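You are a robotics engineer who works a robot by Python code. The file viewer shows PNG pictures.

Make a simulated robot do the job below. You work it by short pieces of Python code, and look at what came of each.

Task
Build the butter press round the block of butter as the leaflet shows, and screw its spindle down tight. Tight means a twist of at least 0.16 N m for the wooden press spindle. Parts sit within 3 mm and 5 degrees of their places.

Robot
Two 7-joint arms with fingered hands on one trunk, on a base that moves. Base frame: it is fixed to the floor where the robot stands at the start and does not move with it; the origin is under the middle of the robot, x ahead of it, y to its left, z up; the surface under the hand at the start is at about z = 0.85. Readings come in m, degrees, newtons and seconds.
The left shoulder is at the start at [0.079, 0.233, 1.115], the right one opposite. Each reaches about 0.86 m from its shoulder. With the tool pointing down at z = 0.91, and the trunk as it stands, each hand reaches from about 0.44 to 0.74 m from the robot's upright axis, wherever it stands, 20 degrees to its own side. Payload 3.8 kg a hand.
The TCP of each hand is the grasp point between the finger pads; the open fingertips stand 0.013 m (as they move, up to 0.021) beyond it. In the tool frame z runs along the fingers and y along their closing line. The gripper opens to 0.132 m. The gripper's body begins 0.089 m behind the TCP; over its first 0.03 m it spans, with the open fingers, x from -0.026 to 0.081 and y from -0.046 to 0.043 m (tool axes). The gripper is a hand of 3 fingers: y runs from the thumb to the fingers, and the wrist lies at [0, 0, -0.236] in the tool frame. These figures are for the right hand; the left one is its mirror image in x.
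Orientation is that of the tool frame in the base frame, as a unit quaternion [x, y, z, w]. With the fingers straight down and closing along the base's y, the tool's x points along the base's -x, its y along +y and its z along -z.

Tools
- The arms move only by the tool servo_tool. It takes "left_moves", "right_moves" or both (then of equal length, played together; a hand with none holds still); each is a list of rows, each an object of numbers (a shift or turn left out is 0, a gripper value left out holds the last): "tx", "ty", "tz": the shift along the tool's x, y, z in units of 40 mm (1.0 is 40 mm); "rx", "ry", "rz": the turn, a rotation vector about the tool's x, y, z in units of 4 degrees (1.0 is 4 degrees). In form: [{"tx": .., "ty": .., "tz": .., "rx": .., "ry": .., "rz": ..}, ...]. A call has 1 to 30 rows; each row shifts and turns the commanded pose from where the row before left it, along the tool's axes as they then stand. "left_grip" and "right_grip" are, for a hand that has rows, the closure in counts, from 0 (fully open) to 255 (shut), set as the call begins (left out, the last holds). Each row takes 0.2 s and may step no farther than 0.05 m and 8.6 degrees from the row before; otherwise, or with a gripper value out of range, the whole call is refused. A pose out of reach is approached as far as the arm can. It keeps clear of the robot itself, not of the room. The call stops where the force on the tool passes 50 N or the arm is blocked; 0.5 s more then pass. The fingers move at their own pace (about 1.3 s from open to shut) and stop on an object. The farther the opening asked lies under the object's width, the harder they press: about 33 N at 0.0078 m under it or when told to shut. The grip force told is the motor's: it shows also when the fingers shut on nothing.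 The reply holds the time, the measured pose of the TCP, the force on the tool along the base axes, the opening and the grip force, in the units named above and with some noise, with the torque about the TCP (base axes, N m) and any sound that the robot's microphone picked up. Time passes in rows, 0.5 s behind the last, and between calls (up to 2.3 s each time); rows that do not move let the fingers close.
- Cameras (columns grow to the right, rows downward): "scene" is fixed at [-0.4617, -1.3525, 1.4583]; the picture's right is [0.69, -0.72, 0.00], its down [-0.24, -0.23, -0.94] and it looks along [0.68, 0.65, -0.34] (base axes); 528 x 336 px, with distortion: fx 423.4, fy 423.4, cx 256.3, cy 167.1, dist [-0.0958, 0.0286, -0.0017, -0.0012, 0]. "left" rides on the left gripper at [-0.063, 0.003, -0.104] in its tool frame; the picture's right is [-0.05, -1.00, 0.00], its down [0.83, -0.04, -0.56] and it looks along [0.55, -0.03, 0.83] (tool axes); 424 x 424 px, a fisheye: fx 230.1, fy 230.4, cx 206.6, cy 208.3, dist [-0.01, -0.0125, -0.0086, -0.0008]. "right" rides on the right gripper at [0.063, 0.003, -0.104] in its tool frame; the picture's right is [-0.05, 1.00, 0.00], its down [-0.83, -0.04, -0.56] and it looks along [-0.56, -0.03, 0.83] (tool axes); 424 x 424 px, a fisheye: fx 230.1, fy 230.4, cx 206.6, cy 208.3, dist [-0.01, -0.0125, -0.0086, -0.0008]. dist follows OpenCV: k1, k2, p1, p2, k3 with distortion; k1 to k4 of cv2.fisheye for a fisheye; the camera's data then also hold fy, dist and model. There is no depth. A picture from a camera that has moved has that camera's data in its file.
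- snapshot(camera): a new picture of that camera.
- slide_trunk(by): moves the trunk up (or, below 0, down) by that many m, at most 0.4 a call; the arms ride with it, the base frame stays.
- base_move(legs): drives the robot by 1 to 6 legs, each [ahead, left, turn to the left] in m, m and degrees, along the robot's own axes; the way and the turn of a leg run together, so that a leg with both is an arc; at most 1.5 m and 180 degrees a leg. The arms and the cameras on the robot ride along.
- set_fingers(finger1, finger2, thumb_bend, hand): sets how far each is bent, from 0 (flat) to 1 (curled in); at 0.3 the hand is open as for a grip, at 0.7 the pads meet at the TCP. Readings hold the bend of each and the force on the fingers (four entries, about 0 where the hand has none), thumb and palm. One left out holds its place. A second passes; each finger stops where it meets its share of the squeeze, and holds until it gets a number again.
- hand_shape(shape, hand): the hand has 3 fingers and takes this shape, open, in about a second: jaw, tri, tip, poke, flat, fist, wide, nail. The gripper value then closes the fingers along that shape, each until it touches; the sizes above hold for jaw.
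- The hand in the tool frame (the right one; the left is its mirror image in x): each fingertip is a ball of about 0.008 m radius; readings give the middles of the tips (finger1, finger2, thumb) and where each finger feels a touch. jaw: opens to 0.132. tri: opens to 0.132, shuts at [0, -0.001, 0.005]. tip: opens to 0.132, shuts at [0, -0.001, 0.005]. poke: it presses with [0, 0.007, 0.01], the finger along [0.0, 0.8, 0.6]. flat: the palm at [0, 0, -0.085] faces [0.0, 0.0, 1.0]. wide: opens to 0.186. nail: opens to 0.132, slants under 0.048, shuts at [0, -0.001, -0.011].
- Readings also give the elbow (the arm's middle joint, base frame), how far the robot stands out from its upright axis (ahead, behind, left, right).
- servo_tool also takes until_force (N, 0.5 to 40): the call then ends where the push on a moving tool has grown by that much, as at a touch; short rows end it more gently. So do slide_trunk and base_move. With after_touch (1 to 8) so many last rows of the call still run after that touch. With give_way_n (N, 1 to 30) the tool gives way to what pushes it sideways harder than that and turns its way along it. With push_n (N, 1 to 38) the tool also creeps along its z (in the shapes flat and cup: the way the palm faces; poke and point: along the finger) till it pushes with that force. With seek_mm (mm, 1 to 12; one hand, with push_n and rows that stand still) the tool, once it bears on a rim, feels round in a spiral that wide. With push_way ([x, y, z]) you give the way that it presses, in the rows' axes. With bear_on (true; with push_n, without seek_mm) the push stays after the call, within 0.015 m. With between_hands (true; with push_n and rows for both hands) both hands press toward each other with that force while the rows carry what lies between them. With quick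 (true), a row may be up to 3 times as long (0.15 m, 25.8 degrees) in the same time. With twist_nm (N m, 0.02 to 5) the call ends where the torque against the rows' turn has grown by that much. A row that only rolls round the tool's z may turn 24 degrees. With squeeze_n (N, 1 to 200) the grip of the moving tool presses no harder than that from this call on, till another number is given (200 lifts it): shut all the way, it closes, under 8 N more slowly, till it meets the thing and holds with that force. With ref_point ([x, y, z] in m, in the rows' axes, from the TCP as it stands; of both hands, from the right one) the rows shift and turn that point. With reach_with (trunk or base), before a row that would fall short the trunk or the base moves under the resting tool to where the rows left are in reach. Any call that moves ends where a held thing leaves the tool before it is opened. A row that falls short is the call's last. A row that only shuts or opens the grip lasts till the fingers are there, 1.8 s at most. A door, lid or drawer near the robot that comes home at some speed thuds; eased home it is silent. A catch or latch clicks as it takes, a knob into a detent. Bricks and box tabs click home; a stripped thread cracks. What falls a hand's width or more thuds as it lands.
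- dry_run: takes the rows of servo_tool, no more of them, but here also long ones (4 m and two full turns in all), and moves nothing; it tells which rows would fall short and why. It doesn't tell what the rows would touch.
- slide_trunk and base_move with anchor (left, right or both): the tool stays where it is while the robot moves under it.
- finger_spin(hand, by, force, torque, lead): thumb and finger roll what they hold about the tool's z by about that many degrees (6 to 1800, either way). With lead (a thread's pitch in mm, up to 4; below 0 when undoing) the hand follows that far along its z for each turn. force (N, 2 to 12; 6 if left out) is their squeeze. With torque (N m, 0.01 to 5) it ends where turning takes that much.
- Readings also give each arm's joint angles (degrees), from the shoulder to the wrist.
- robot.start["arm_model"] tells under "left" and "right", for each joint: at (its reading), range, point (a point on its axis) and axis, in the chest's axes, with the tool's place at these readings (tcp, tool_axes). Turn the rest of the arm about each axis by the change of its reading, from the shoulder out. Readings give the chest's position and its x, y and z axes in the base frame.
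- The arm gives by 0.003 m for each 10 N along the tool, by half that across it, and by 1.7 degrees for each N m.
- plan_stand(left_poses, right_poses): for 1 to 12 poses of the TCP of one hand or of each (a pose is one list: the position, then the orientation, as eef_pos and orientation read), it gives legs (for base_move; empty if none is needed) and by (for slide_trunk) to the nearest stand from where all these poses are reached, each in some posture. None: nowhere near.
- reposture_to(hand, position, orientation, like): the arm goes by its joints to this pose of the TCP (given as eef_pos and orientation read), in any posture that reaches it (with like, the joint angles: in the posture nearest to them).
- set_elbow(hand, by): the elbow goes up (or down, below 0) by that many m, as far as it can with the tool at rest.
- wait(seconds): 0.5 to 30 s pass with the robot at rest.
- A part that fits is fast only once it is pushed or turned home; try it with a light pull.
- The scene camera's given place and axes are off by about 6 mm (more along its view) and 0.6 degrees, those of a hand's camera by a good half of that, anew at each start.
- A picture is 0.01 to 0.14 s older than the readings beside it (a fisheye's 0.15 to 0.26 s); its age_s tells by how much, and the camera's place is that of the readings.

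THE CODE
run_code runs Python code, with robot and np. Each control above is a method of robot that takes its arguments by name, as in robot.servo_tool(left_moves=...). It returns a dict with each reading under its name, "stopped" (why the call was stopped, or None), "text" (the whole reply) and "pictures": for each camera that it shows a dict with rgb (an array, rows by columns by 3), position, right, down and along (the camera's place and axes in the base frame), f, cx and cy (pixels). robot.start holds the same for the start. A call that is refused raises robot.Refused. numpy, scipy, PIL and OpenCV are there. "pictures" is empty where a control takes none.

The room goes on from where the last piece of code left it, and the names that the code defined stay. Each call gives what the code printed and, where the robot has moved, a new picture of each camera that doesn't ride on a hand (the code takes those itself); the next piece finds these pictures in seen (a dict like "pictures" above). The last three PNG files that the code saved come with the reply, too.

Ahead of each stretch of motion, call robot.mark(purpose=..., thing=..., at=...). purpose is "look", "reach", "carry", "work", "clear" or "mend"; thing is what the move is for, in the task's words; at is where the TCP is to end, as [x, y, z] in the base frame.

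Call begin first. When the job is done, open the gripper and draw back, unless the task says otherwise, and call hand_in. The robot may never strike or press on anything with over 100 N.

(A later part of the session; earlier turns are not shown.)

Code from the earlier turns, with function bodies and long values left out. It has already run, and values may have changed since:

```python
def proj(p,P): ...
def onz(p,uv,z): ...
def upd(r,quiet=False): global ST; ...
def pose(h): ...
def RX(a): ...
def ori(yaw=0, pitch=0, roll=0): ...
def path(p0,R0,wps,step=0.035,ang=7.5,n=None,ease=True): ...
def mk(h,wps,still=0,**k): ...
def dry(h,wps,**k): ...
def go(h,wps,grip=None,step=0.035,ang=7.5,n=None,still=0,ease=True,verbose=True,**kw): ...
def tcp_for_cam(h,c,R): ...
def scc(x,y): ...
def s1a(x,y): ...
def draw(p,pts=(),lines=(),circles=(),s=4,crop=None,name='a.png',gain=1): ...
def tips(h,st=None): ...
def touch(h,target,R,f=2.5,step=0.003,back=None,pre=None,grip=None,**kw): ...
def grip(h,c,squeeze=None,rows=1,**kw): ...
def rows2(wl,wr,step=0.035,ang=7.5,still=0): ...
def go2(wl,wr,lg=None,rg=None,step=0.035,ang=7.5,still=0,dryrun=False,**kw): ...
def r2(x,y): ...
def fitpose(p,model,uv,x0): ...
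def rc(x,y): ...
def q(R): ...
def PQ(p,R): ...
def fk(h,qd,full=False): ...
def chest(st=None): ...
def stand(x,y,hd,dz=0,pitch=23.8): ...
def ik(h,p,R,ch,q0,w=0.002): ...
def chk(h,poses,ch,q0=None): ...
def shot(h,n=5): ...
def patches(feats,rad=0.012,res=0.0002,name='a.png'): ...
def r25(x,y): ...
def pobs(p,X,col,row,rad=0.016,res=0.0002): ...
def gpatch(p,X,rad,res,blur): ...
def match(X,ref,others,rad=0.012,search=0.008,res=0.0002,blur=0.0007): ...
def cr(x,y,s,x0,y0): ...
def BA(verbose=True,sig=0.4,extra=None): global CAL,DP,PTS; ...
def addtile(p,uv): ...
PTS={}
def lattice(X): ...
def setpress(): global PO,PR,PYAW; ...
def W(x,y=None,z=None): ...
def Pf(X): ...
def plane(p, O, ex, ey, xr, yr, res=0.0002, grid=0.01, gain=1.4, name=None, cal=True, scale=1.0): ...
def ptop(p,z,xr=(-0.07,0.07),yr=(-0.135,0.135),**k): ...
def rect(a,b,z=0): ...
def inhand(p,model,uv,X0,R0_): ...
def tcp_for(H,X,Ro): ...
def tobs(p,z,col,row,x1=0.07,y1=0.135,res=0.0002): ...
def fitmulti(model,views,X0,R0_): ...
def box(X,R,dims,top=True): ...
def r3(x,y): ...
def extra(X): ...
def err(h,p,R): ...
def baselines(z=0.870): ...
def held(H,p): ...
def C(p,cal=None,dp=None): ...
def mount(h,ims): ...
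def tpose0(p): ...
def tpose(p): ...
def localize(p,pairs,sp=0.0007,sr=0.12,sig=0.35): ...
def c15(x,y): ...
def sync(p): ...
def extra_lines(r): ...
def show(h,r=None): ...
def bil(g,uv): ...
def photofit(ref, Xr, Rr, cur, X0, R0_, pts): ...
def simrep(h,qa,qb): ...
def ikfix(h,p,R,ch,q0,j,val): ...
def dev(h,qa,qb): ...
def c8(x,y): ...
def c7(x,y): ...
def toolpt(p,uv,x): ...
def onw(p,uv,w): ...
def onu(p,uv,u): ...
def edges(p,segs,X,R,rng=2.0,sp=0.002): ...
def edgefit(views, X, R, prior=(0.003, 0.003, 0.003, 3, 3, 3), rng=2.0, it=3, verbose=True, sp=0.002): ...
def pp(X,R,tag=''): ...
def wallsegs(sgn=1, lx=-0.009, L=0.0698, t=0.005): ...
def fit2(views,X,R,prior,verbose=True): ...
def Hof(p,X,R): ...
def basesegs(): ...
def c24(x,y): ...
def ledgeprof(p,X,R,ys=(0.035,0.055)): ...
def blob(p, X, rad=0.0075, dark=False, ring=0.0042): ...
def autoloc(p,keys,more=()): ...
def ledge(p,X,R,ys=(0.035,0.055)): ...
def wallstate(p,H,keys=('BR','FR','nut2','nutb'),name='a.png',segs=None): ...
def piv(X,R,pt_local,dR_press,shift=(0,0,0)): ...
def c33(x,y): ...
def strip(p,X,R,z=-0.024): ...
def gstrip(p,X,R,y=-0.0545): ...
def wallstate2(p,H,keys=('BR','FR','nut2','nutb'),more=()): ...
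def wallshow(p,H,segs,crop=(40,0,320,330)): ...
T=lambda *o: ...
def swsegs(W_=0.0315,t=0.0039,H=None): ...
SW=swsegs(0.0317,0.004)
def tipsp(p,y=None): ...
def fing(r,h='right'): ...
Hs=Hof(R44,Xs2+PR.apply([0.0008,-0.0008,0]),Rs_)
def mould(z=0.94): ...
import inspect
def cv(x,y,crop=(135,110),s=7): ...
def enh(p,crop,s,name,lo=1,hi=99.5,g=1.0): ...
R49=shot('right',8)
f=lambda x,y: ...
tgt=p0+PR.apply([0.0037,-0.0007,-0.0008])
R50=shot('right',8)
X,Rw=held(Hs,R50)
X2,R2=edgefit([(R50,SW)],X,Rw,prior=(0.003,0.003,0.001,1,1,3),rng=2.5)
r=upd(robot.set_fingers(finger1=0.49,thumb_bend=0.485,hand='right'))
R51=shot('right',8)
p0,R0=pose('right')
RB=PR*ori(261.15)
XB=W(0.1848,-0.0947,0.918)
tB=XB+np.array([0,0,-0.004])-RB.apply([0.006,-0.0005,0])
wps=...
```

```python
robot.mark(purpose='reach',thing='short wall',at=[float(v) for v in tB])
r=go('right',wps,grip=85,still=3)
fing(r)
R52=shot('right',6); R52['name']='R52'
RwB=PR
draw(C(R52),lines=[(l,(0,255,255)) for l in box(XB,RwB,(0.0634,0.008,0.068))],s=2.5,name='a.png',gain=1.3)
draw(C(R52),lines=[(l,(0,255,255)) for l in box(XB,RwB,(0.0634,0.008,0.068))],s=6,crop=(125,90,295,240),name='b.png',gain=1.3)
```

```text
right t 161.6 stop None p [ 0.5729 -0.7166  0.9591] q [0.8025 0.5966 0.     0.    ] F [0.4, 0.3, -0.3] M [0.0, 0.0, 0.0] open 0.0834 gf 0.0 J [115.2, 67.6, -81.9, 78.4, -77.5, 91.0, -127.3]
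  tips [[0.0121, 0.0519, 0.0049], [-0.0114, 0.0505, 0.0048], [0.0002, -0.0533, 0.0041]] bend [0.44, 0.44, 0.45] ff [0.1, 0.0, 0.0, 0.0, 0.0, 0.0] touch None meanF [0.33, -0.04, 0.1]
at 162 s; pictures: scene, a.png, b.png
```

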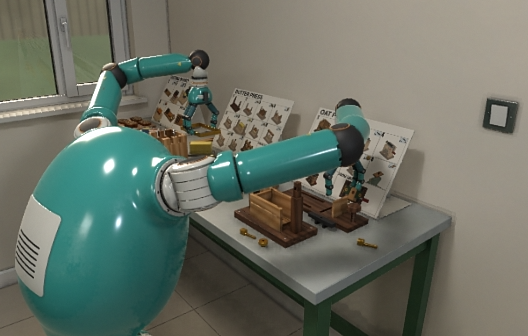

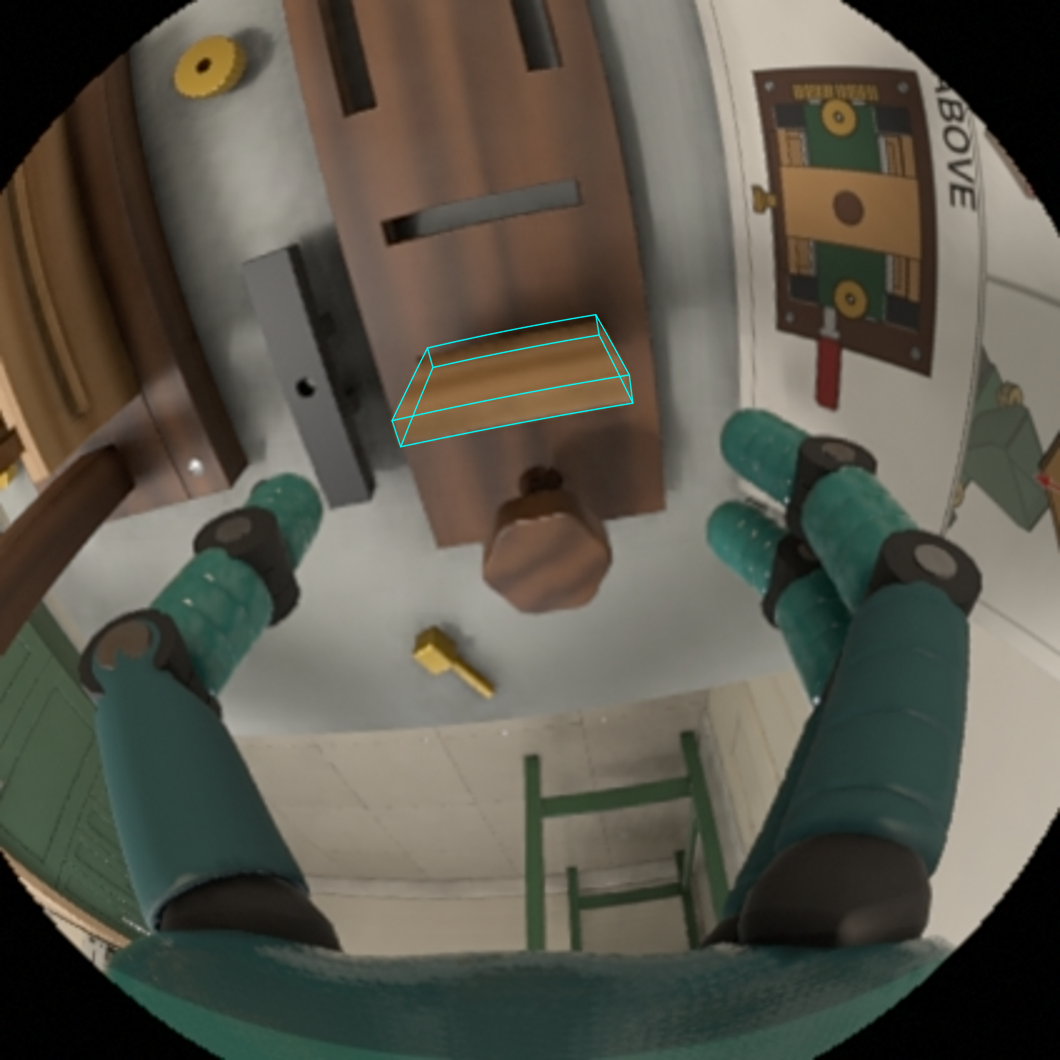

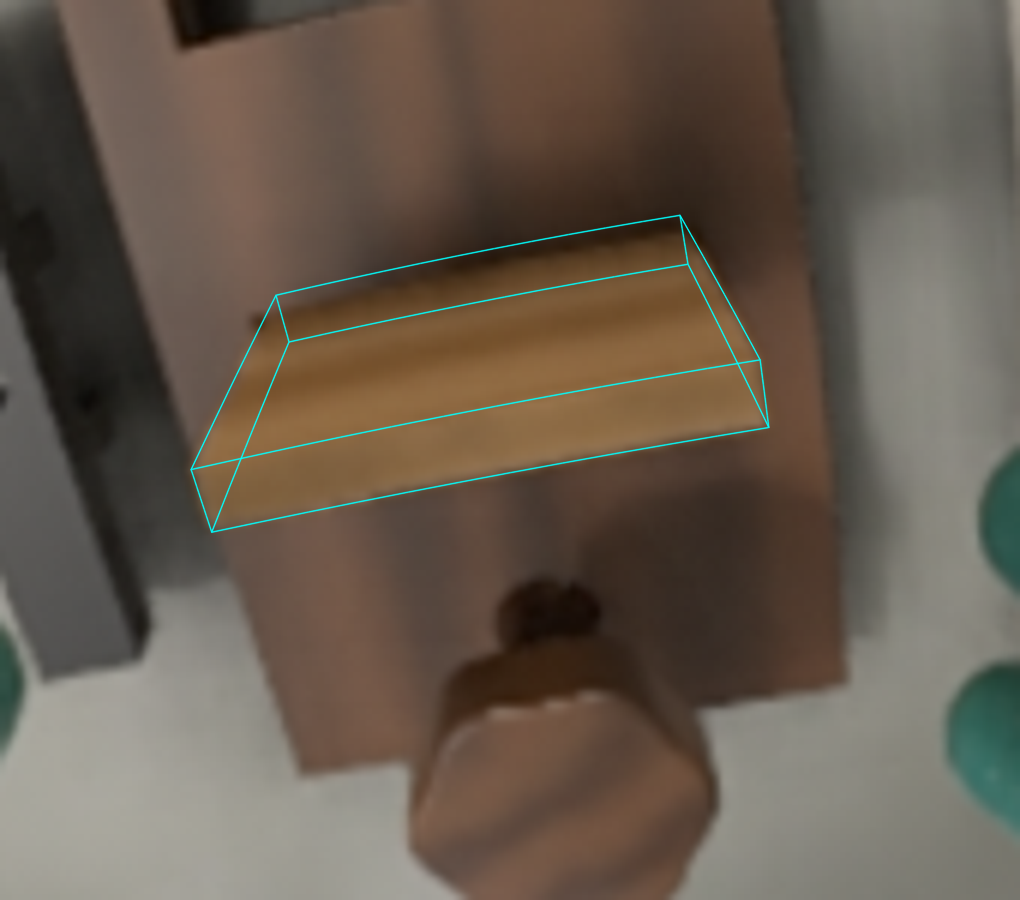

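```python
XB2,RB2=edgefit([(R52,SW)],XB,RwB,prior=(0.002,0.002,0.0005,0.5,0.5,2),rng=2.0); pp(XB2,RB2,'B')
sync(R52)
yawB=(PR.inv()*RB2).as_euler('xyz',degrees=True)[2]
RB=PR*ori(261.15+yawB)
tB=XB2+np.array([0,0,-0.0035])-RB.apply([0.006,-0.0005,0])
robot.mark(purpose='reach',thing='short wall',at=[float(v) for v in tB])
r=go('right',[(tB,RB)],grip=100,step=0.02,still=2); err('right',tB,RB); fing(r)
R53=shot('right',5); R53['name']='R53'
draw(C(R53),lines=[(l,(0,255,255)) for l in box(XB2,RB2,(0.0634,0.008,0.068))],circles=[(t,0.008) for t in tipsp(R53)],s=5,crop=(100,110,320,260),name='b.png',gain=1.3)
```

```text
edge res {0: (6, -0.27), 1: (25, 0.1), 2: (3, 0.11), 3: (3, -0.03)}
B press mm [184.54 -94.71 917.57] deg [ 0.11 -0.02  0.02]
right t 163.0 stop None p [ 0.5687 -0.7164  0.9128] q [ 0.8    0.6   -0.001  0.   ] F [0.9, -1.0, 0.0] M [0.0, -0.03, 0.0] open 0.0787 gf 0.0 J [112.8, 67.9, -85.0, 80.8, -78.2, 85.4, -126.8]
  err mm (press axes) [-1.6 -0.9 -1.3] deg [-0.08  0.08  0.49]
  tips [[0.012, 0.0481, 0.0044], [-0.0122, 0.0477, 0.0054], [0.0003, -0.0504, 0.003]] bend [0.46, 0.46, 0.46] ff [0.0, 0.0, 0.1, 0.1, 0.0, 0.1] touch None meanF [0.05, -0.06, 0.23]
at 163 s; pictures: scene, b.png
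```

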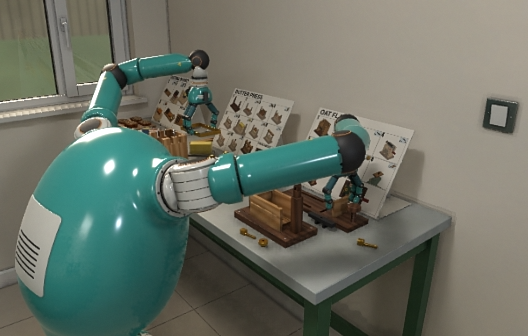

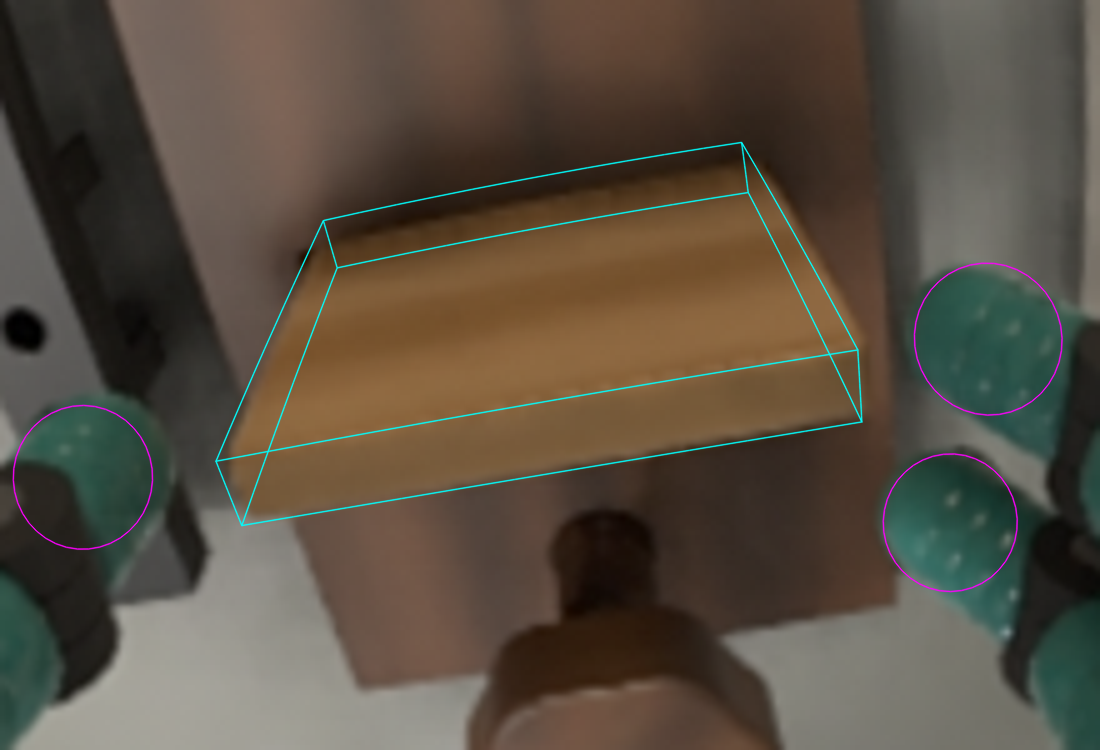

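```python
X3,R3=edgefit([(R53,SW)],XB2,RB2,prior=(0.003,0.003,0.001,0.5,0.5,1),rng=2.5); pp(X3,R3,'B')
H=Hof(R53,X3,R3); print(H[0], H[1].as_euler('zyx',degrees=True))
for s in(1,-1): print('edge centre in tool', np.round(H[0]+H[1].apply([s*0.0317,0,-0.008]),4))
print('A was',[np.round(Hs[0]+Hs[1].apply([s*0.0317,0,-0.008]),4) for s in (1,-1)])
```

```text
edge res {0: (17, -0.28), 1: (21, 0.18), 2: (3, -0.03), 3: (3, 0.05)}
B press mm [185.07 -95.53 916.27] deg [6.85 0.06 0.33]
[ 0.0059  0.001  -0.0028] [ -81.0793   -6.7944 -178.8662]
edge centre in tool [0.0117 0.0321 0.0052]
edge centre in tool [ 0.002  -0.0305  0.0051]
A was [array([ 0.0004, -0.0312,  0.0053]), array([0.0104, 0.0314, 0.0053])]
at 163 s; pictures: none, as the robot has not moved
```

```python
r=upd(robot.set_fingers(thumb_bend=0.535,finger1=0.51,hand='right')); fing(r)
r=upd(robot.set_fingers(finger1=0.56,hand='right')); show('right',r); fing(r)
R54=shot('right',5); R54['name']='R54'
X3,R3=edgefit([(R54,SW)],XB2,RB2,prior=(0.003,0.003,0.001,0.5,0.5,1),rng=2.5); pp(X3,R3,'B')
draw(C(R54),lines=[(l,(0,255,255)) for l in box(X3,RB2,(0.0634,0.008,0.068))],circles=[(t,0.008) for t in tipsp(R54)],s=5,crop=(100,110,320,260),name='b.png',gain=1.3)
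```

```text
tips [[0.0124, 0.0398, 0.0046], [-0.0122, 0.0477, 0.0054], [-0.0002, -0.0361, 0.0035]] bend [0.5, 0.46, 0.53] ff [2.4, 0.0, 0.0, 0.1, 2.6, 0.0] touch [[0.0108, 0.034, 0.005], None, [0.0012, -0.0298, 0.0034]] meanF [-0.08, 0.04, -0.21]
right t 165.5 stop None p [ 0.5704 -0.7176  0.914 ] q [0.8008 0.5989 0.     0.001 ] F [3.5, -1.0, 1.9] M [0.04, -0.04, -0.04] open 0.0616 gf 4.8 J [112.8, 67.9, -85.0, 80.8, -78.3, 85.3, -126.8]
  tips [[0.0124, 0.0364, 0.0055], [-0.0122, 0.0477, 0.0054], [-0.0004, -0.0397, 0.0044]] bend [0.53, 0.46, 0.52] ff [6.2, 0.0, 0.1, 0.0, 3.3, 0.0] touch [[0.0109, 0.0293, 0.0059], None, [0.0007, -0.0331, 0.0034]] meanF [1.48, -0.43, 0.9]
  edge res {0: (21, -0.1), 1: (19, 0.17), 2: (3, -0.15), 3: (3, 0.09)}
B press mm [184.18 -95.68 916.74] deg [7.05 0.12 0.19]
at 165 s; pictures: scene, b.png
```

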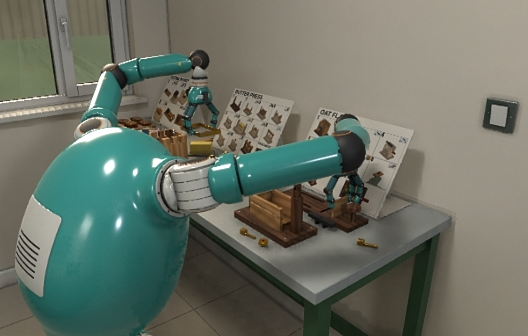

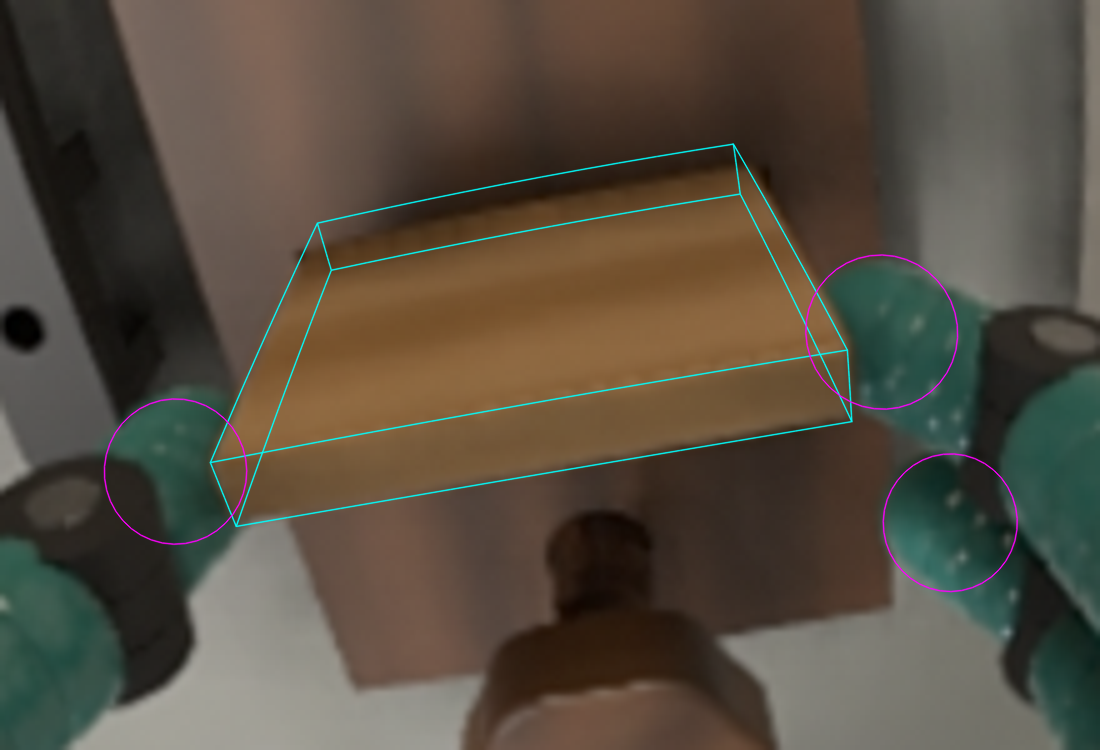

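```python
r=upd(robot.set_fingers(thumb_bend=0.555,finger1=0.58,hand='right')); show('right',r); fing(r)
```

```text
right t 166.4 stop None p [ 0.5677 -0.7163  0.9141] q [ 0.8    0.6   -0.002 -0.001] F [-4.8, 0.8, 2.0] M [0.06, 0.09, 0.03] open 0.06 gf 13.0 J [112.8, 67.8, -85.0, 80.8, -77.9, 85.7, -126.9]
  tips [[0.0116, 0.0435, 0.0059], [-0.0122, 0.0477, 0.0054], [-0.0006, -0.0299, 0.0019]] bend [0.48, 0.46, 0.55] ff [10.9, 0.1, 0.1, 0.1, 15.6, 0.0] touch [[0.0114, 0.0387, 0.0059], None, [0.0012, -0.024, 0.0021]] meanF [-1.52, 0.09, 2.28]
at 166 s; pictures: scene
```

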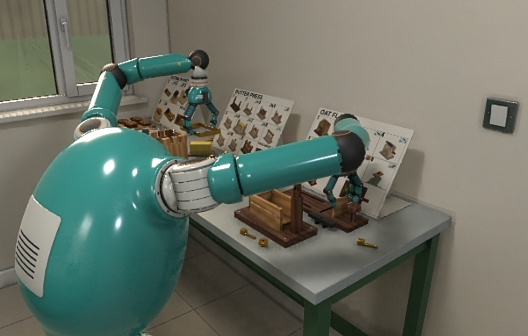

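```python
r=upd(robot.set_fingers(thumb_bend=0.53,finger1=0.62,hand='right')); show('right',r); fing(r)
R55=shot('right',5); R55['name']='R55'
X3,R3=edgefit([(R55,SW)],XB2,RB2,prior=(0.003,0.003,0.001,0.5,0.5,1),rng=2.5); pp(X3,R3,'B')
draw(C(R55),lines=[(l,(0,255,255)) for l in box(X3,RB2,(0.0634,0.008,0.068))],circles=[(t,0.008) for t in tipsp(R55)],s=5,crop=(100,110,320,260),name='b.png',gain=1.3)
```

```text
right t 167.6 stop None p [ 0.5701 -0.7175  0.9138] q [0.8008 0.5989 0.001  0.001 ] F [0.3, 0.1, -0.1] M [0.02, -0.06, 0.01] open 0.0604 gf 10.1 J [112.8, 67.9, -85.0, 80.8, -78.3, 85.4, -126.8]
  tips [[0.0121, 0.0373, 0.007], [-0.0122, 0.0477, 0.0054], [-0.0006, -0.037, 0.0023]] bend [0.52, 0.46, 0.5] ff [10.0, 0.1, 0.1, 0.0, 9.8, 0.1] touch [[0.0106, 0.0326, 0.0073], None, [0.0011, -0.0308, 0.0018]] meanF [0.4, -0.05, 1.19]
  edge res {0: (17, -0.38), 1: (19, 0.19), 3: (3, 0.07)}
B press mm [ 179.66 -100.09  910.01] deg [0.57 0.14 0.4 ]
at 168 s; pictures: scene, b.png
```

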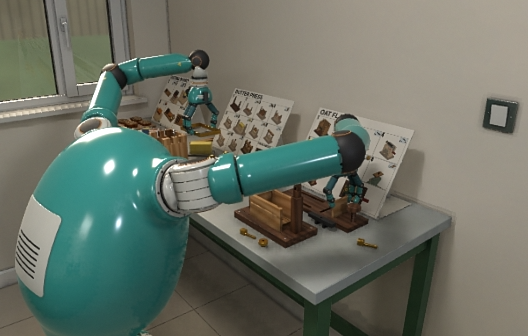

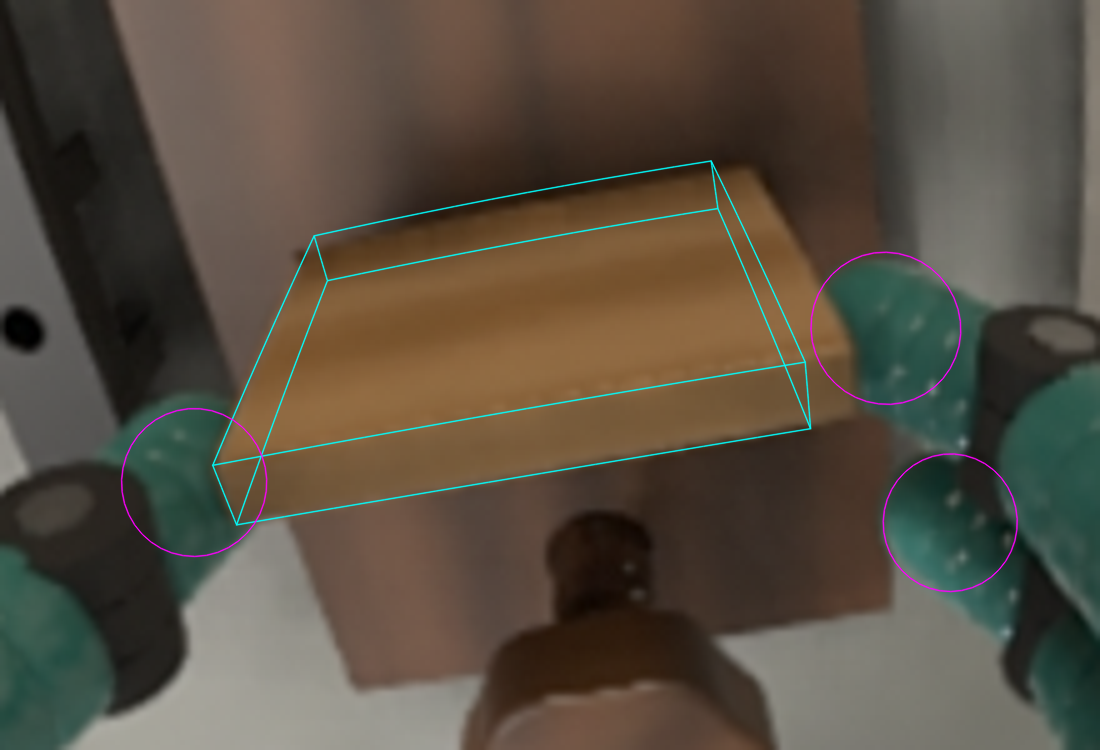

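```python
p0,R0=pose('right')
HB=(np.array([0.0059,0.0,-0.0030]), RB.inv()*PR)
th,Rh=tcp_for(HB,W(0.0,-0.0547,1.017),PR)
robot.mark(purpose='carry',thing='short wall',at=[float(v) for v in th+[0,0,-0.056]])
wps=[(p0+[0,0,0.02],R0),(p0+[0,0,0.045],R0),(W(0.15,-0.088,1.01),Rh),(W(0.07,-0.064,1.036),Rh),(th+PR.apply([0.01,0,0.012]),Rh),(th,Rh)]
r=go('right',wps,step=0.022,still=4); fing(r); err('right',th,Rh)
R56=shot('right',8); R56['name']='R56'
X,Rw=held(HB,R56); pp(X,Rw,'wall')
draw(C(R56),lines=[(l,(255,255,0)) for l in mould(0.94)]+[(l,(0,255,255)) for l in box(X,Rw,(0.0634,0.008,0.068))],s=2.5,name='a.png',gain=1.3)
for k in ['FL','BL','FR','BR','nut2','nutb','bar']: print(k,np.round(proj(C(R56),PTS[k])*2.5))
```

```text
right t 171.3 stop None p [ 0.3932 -0.6487  1.0157] q [0.803 0.596 0.    0.   ] F [-0.4, -0.4, -1.0] M [0.02, 0.0, -0.01] open 0.0604 gf 9.7 J [126.9, 81.6, -79.0, 120.3, -66.0, 92.4, -96.2]
  tips [[0.0121, 0.0373, 0.007], [-0.0122, 0.0477, 0.0054], [-0.0006, -0.037, 0.0023]] bend [0.52, 0.46, 0.5] ff [9.7, 0.0, 0.0, 0.0, 9.7, 0.0] touch [[0.0111, 0.0321, 0.0071], None, [0.0011, -0.0304, 0.0022]] meanF [-0.21, -0.06, -0.24]
  err mm (press axes) [0.2 1.7 1.7] deg [ 0.    0.   -0.08]
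wall press mm [   0.56  -53.03 1018.66] deg [ 0.02 -0.07 -0.2 ]
FL [317.  14.]
BL [554. -41.]
FR [434. 449.]
BR [643. 410.]
nut2 [710.  75.]
nutb [317. 403.]
bar [769. 355.]
at 171 s; pictures: scene, a.png
```

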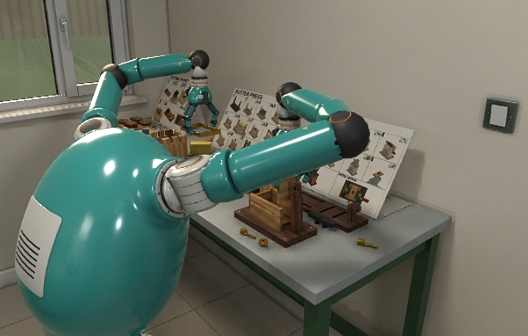

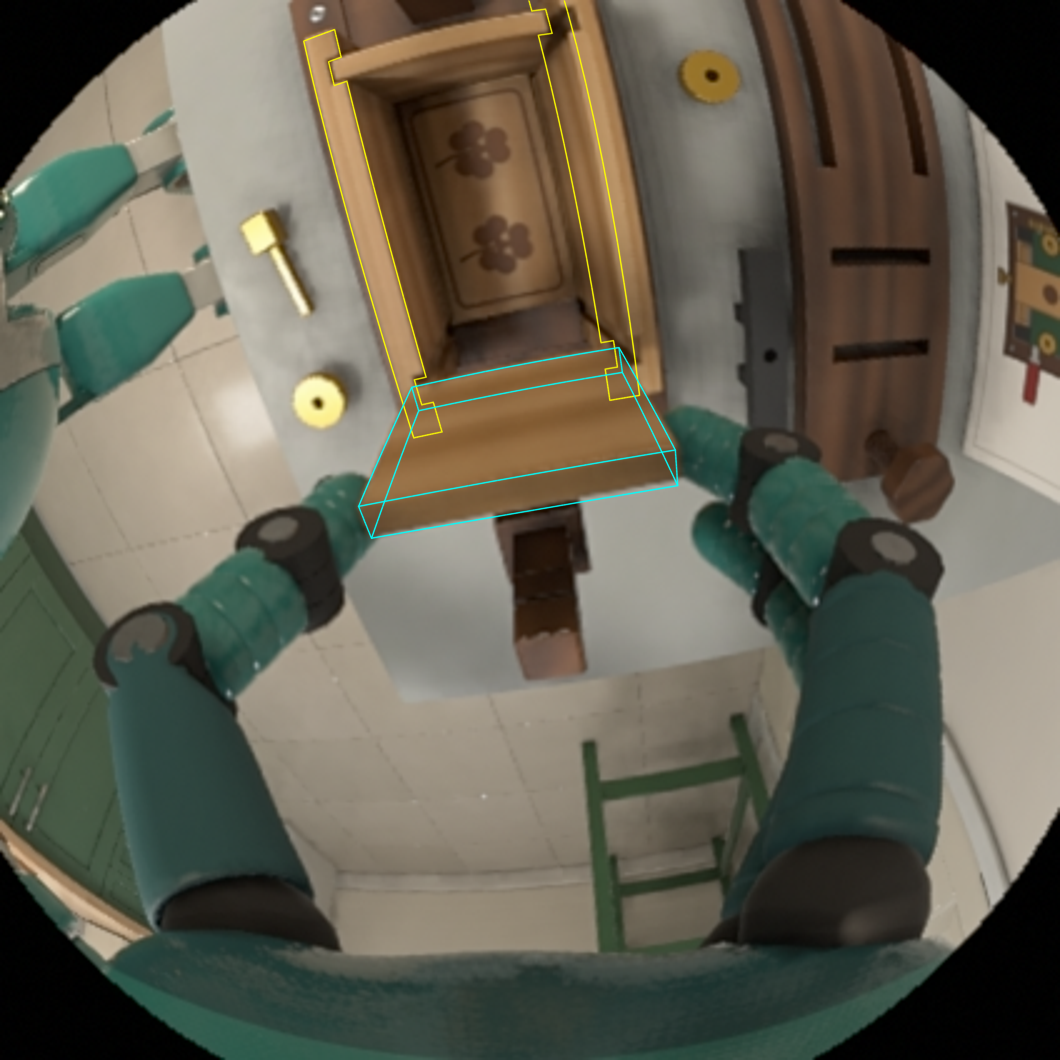

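```python
autoloc(R56,['FL','nut2','nutb','bar'])
X,Rw=held(HB,R56); pp(X,Rw,'wall by HB')
print(np.round(Rw.apply([0,1,0]),2))
segs1=SW+[((-0.025,0.004,-0.068),(0.025,0.004,-0.068)),((0.0317,0.004,-0.02),(0.0317,0.004,-0.062)),((-0.0317,0.004,-0.02),(-0.0317,0.004,-0.062))]
X1,R1=edgefit([(R56,segs1)],X,Rw,prior=(0.003,0.003,0.0015,3,3,3),rng=2.0); pp(X1,R1,'fit'); pp(X1+R1.apply([0,0,-0.068]),R1,'bottom')
draw(C(R56),lines=[(l,(255,255,0)) for l in mould(0.94)]+[(l,(0,255,255)) for l in box(X1,R1,(0.0634,0.008,0.068))],s=7,crop=(135,110,285,230),name='a.png',gain=1.3)
enh(R56,(135,110,285,230),7,'b.png',g=0.8)
```

```text
localize [-0.02 -0.11  0.25] [-0.03  0.04 -0.06] res [ 0.1  0.2 -0.1 -0.1  0.   0.   0.1 -0.1]
wall by HB press mm [   0.6   -53.14 1018.42] deg [-0.01 -0.07 -0.13]
[ 0.14  0.99 -0.  ]
  edge res {0: (25, -0.56), 1: (25, 0.63), 2: (2, -0.58), 3: (3, 0.75), 4: (26, -0.0), 5: (19, -0.06), 6: (19, 0.02)}
fit press mm [   0.99  -52.89 1018.25] deg [0.12 0.8  0.11]
bottom press mm [  0.05 -52.75 950.25] deg [0.12 0.8  0.11]
at 171 s; pictures: a.png, b.png
```

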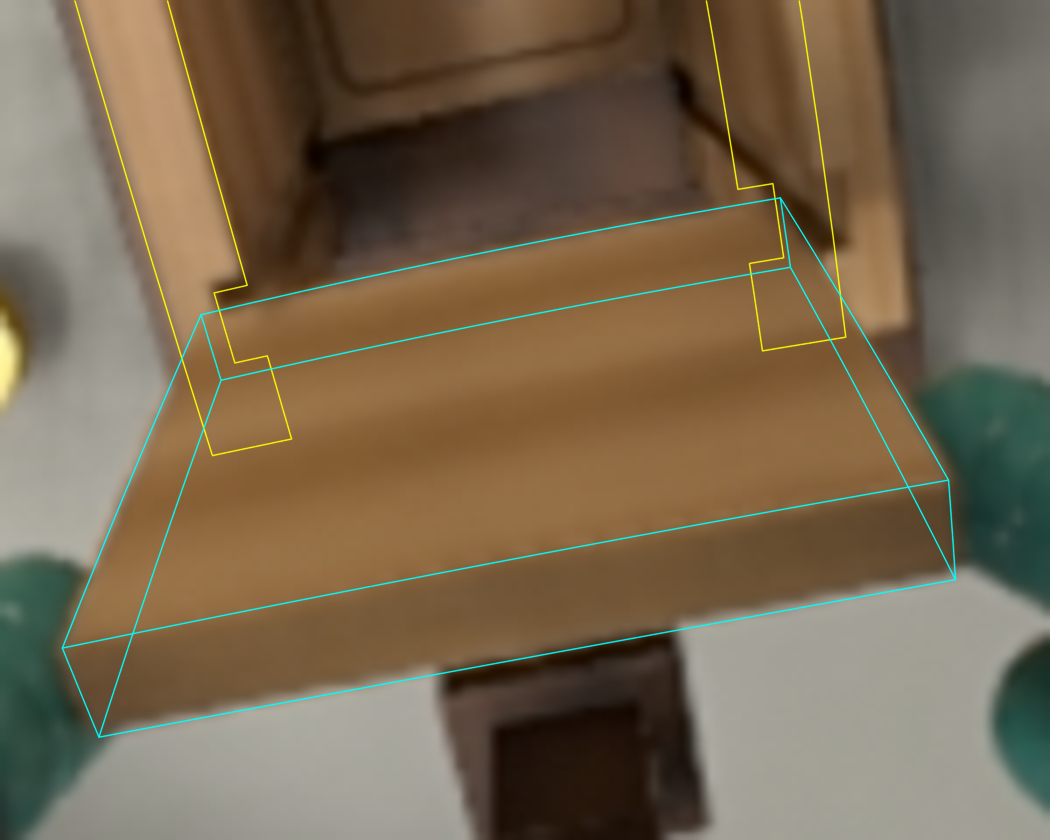

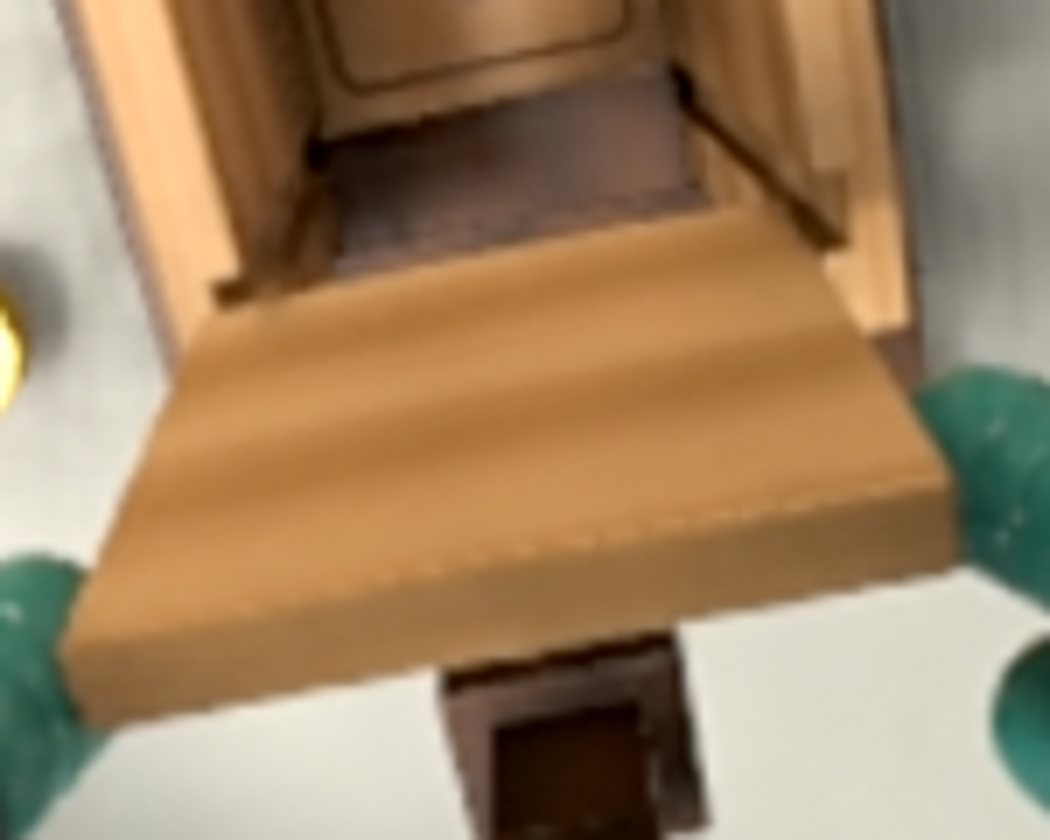

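```python
sync(R56); HB=Hof(R56,X1,R1)
p0,R0=pose('right')
pa=p0+PR.apply([0.0005,-0.0013,-0.004]); tgt=pa.copy(); tgt[2]=0.9595
robot.mark(purpose='carry',thing='short wall',at=[float(v) for v in tgt])
r=touch('right',tgt,R0,f=4,step=0.005,pre=[(pa,R0)]); fing(r)
R57=shot('right',6); R57['name']='R57'
autoloc(R57,['nutb','bar'])
X,Rw=held(HB,R57); pp(X,Rw,'wall')
draw(C(R57),lines=[(l,(255,255,0)) for l in mould(0.94)]+[(l,(0,255,255)) for l in box(X,Rw,(0.0634,0.008,0.068))],s=4,crop=(80,0,340,260),name='a.png',gain=1.3)
enh(R57,(125,120,285,230),6,'b.png',g=0.7)
```

```text
right t 174.1 stop None p [ 0.3942 -0.6497  0.959 ] q [0.803 0.596 0.    0.   ] F [0.6, -1.5, 0.3] M [0.02, -0.02, 0.02] open 0.0604 gf 10.2 J [120.2, 81.4, -80.9, 124.3, -72.6, 86.3, -94.6]
  tips [[0.0121, 0.0373, 0.007], [-0.0122, 0.0477, 0.0054], [-0.0006, -0.037, 0.0023]] bend [0.52, 0.46, 0.5] ff [9.8, 0.0, 0.0, 0.0, 9.7, 0.1] touch [[0.0104, 0.0322, 0.007], None, [0.0013, -0.0306, 0.002]] meanF None
localize [-0.41  0.68 -1.19] [-0.05 -0.04 -0.07] res [-0.3  0.2  0.2 -0.1]
wall press mm [  1.15 -53.91 962.9 ] deg [0.22 0.89 0.08]
at 174 s; pictures: scene, a.png, b.png
```

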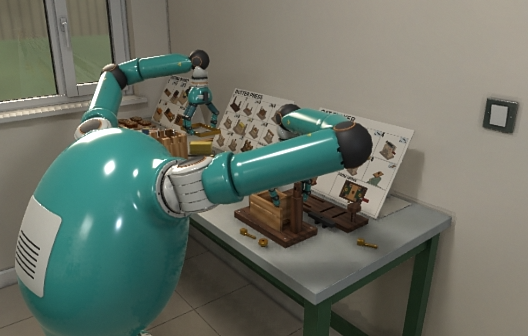

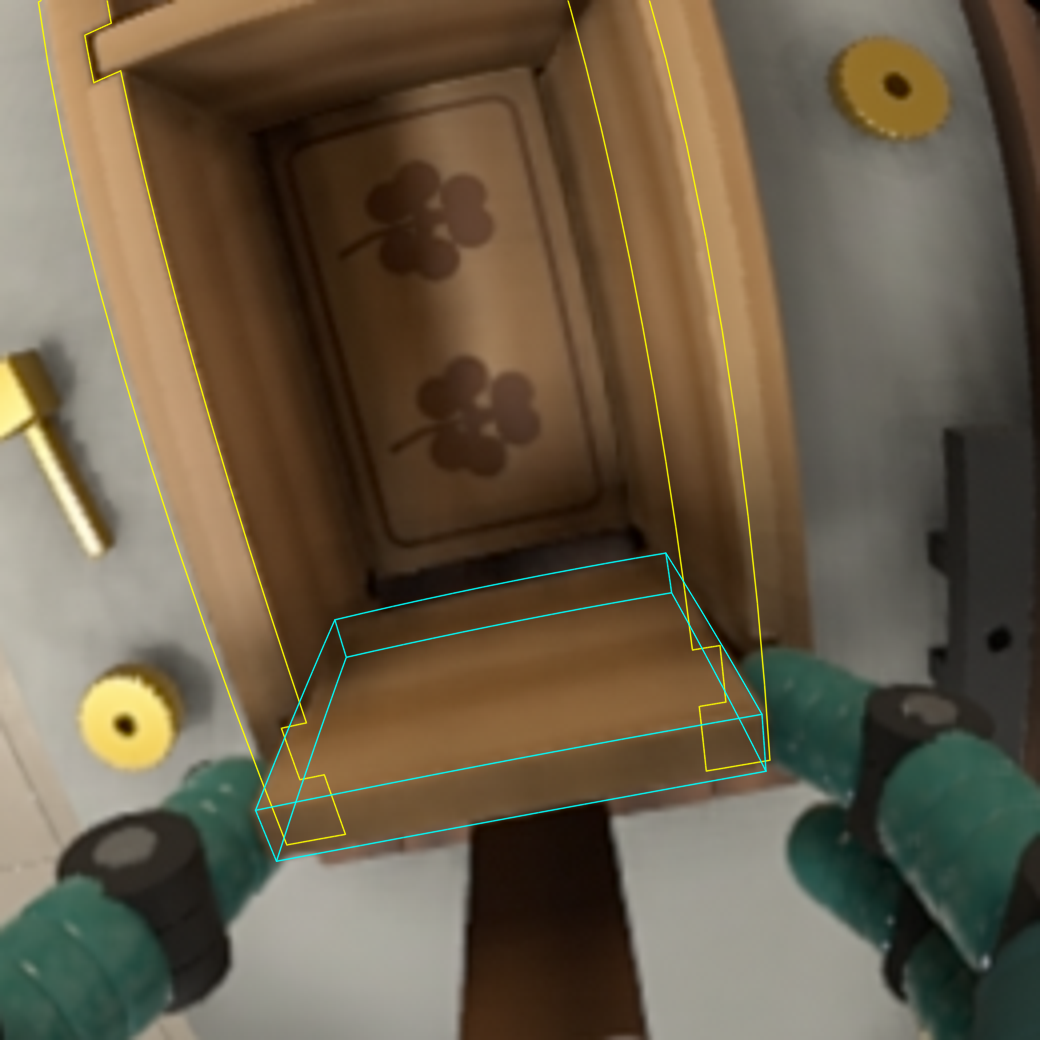

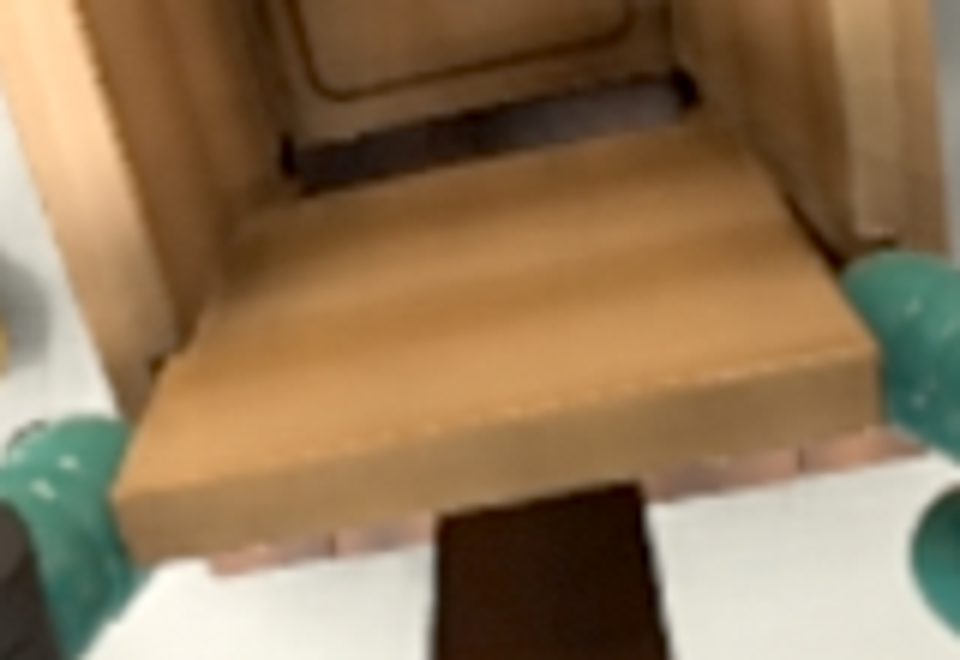

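```python
c=C(R57); f=lambda x,y: cr(x,y,6,125,120)
print('back groove top',[np.round(Pf(onz(c,f(*u),0.9405))*1e3,1).tolist() for u in [(857,243),(893,238)]])
print('front groove top',[np.round(Pf(onz(c,f(*u),0.940))*1e3,1).tolist() for u in [(150,362),(180,352)]])
for z in (0.8935,0.895):
    print(z,[np.round(Pf(onz(c,f(*u),z))*1e3,1).tolist() for u in [(305,197),(500,155),(690,122)]])
c6=C(R56); g=lambda x,y: cr(x,y,7,135,110)
print('R56 back groove',[np.round(Pf(onz(c6,g(*u),0.9405))*1e3,1).tolist() for u in [(812,177),(845,172),(848,245),(822,250)]])
print('R56 front groove',[np.round(Pf(onz(c6,g(*u),0.94))*1e3,1).tolist() for u in [(212,286),(243,279)]])
enh(R57,(225,120,285,175),16,'b.png',g=0.9)
```

```text
back groove top [[36.8, -50.0, 940.5], [40.4, -50.1, 940.5]]
front groove top [[-32.1, -48.9, 940.0], [-28.8, -48.6, 940.0]]
0.8935 [[-22.5, -50.9, 893.5], [2.8, -50.6, 893.5], [26.9, -50.8, 893.5]]
0.895 [[-22.1, -50.4, 895.0], [2.9, -50.1, 895.0], [26.8, -50.3, 895.0]]
R56 back groove [[36.8, -49.9, 940.5], [40.6, -49.9, 940.5], [39.9, -58.6, 940.5], [36.8, -58.7, 940.5]]
R56 front groove [[-32.3, -49.2, 940.0], [-28.5, -49.2, 940.0]]
at 174 s; pictures: b.png
```

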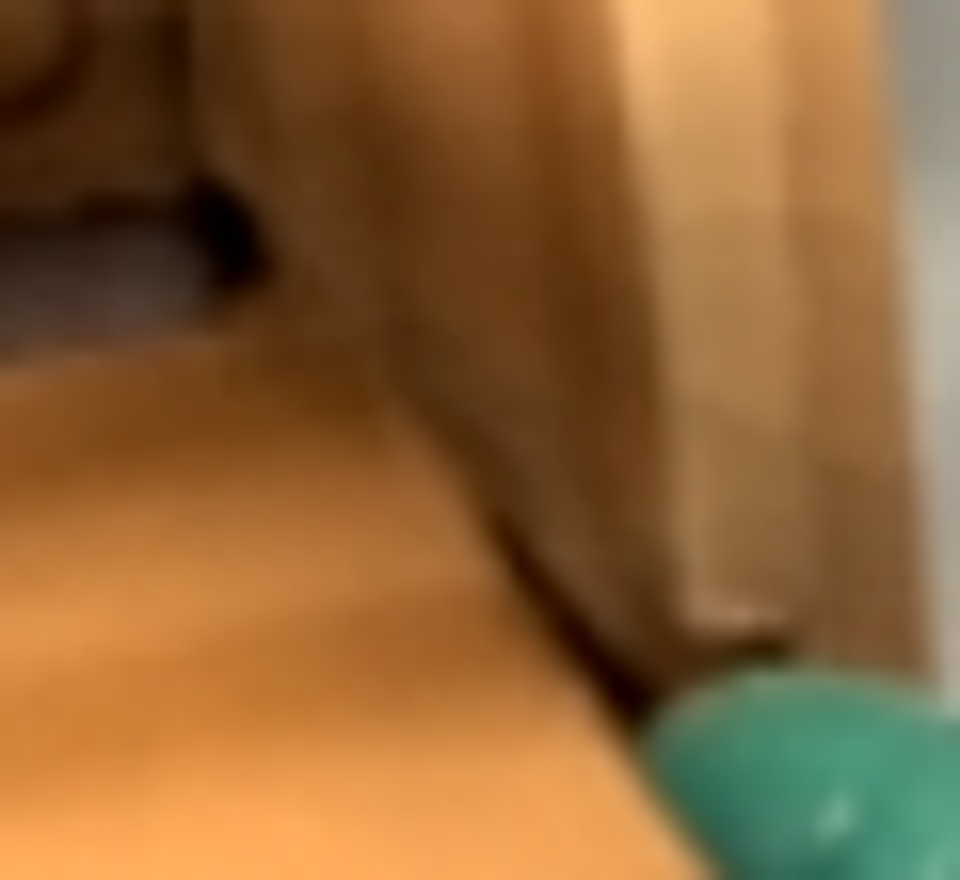

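```python
p0,R0=pose('right')
robot.mark(purpose='clear',thing='short wall',at=[float(v) for v in p0])
r=upd(robot.set_fingers(finger1=0.47,thumb_bend=0.47,hand='right')); show('right',r); fing(r)
R58=shot('right',8); R58['name']='R58'
autoloc(R58,['nutb','bar'])
draw(C(R58),lines=[(l,(255,255,0)) for l in mould(0.94)],s=4,crop=(80,0,340,260),name='a.png',gain=1.3)
```

```text
right t 175.3 stop None p [ 0.3942 -0.6495  0.9592] q [0.803 0.596 0.    0.   ] F [-0.4, -0.3, -0.4] M [-0.02, 0.01, 0.02] open 0.0787 gf 0.0 J [120.3, 81.4, -80.9, 124.3, -72.6, 86.3, -94.6]
  tips [[0.0112, 0.0453, 0.0045], [-0.0122, 0.0477, 0.0054], [0.0002, -0.0475, 0.004]] bend [0.47, 0.46, 0.47] ff [0.1, 0.0, 0.0, 0.0, 0.1, 0.0] touch None meanF [0.0, -0.18, -0.07]
localize [-0.38  0.03 -0.14] [-0.01 -0.04 -0.09] res [-0.1  0.2 -0.  -0.2]
at 175 s; pictures: scene, a.png
```

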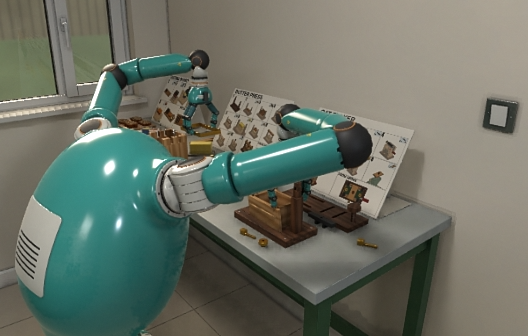

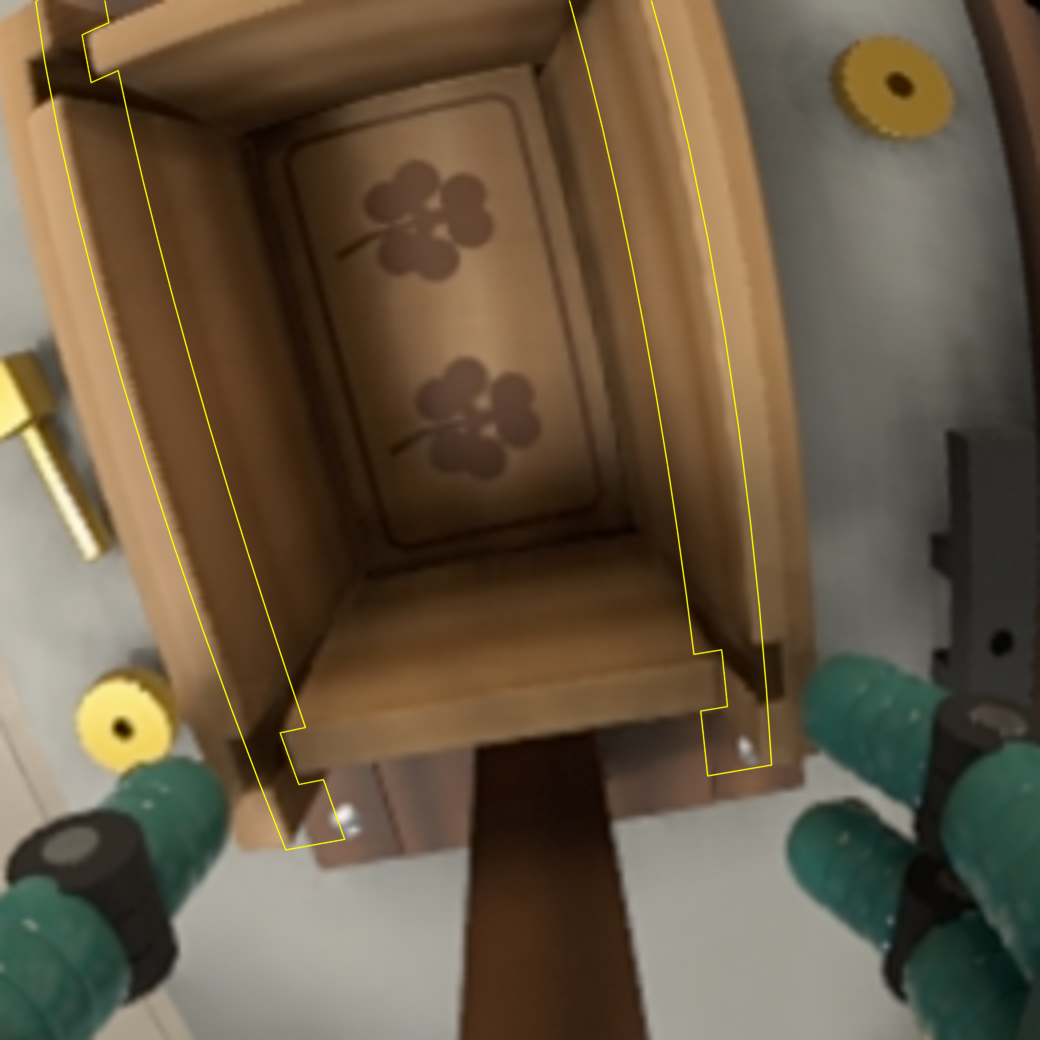

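```python
sync(R58)
p0,R0=pose('right')
Rq=PR*ori(270); tq=W(0.0,-0.012,0.9365)
robot.mark(purpose='mend',thing='long walls',at=[float(v) for v in tq])
r=go('right',[(W(0,-0.045,0.966),PR*ori(264)),(W(0,-0.02,0.965),Rq),(W(0,-0.012,0.955),Rq),(tq,Rq)],grip=22,step=0.012,still=1,squeeze_n=4); fing(r); err('right',tq,Rq)
R59=shot('right',4); R59['name']='R59'
draw(C(R59),lines=[(l,(255,255,0)) for l in mould(0.94)],s=2.5,name='a.png',gain=1.3)
```

```text
right t 177.4 stop None p [ 0.3993 -0.6028  0.9366] q [ 0.7549  0.6559 -0.003   0.002 ] F [0.0, 0.0, 0.7] M [-0.03, -0.02, 0.0] open 0.1207 gf 0.1 J [118.0, 71.6, -81.4, 122.1, -76.3, 84.3, -96.4]
  tips [[0.0125, 0.068, 0.006], [-0.0121, 0.0678, 0.0052], [0.0002, -0.0697, 0.004]] bend [0.34, 0.33, 0.34] ff [0.0, 0.0, 0.0, 0.0, 0.1, 0.0] touch None meanF None
  err mm (press axes) [-1.  -0.5  0.1] deg [-0.41  0.05 -0.1 ]
at 177 s; pictures: scene, a.png
```

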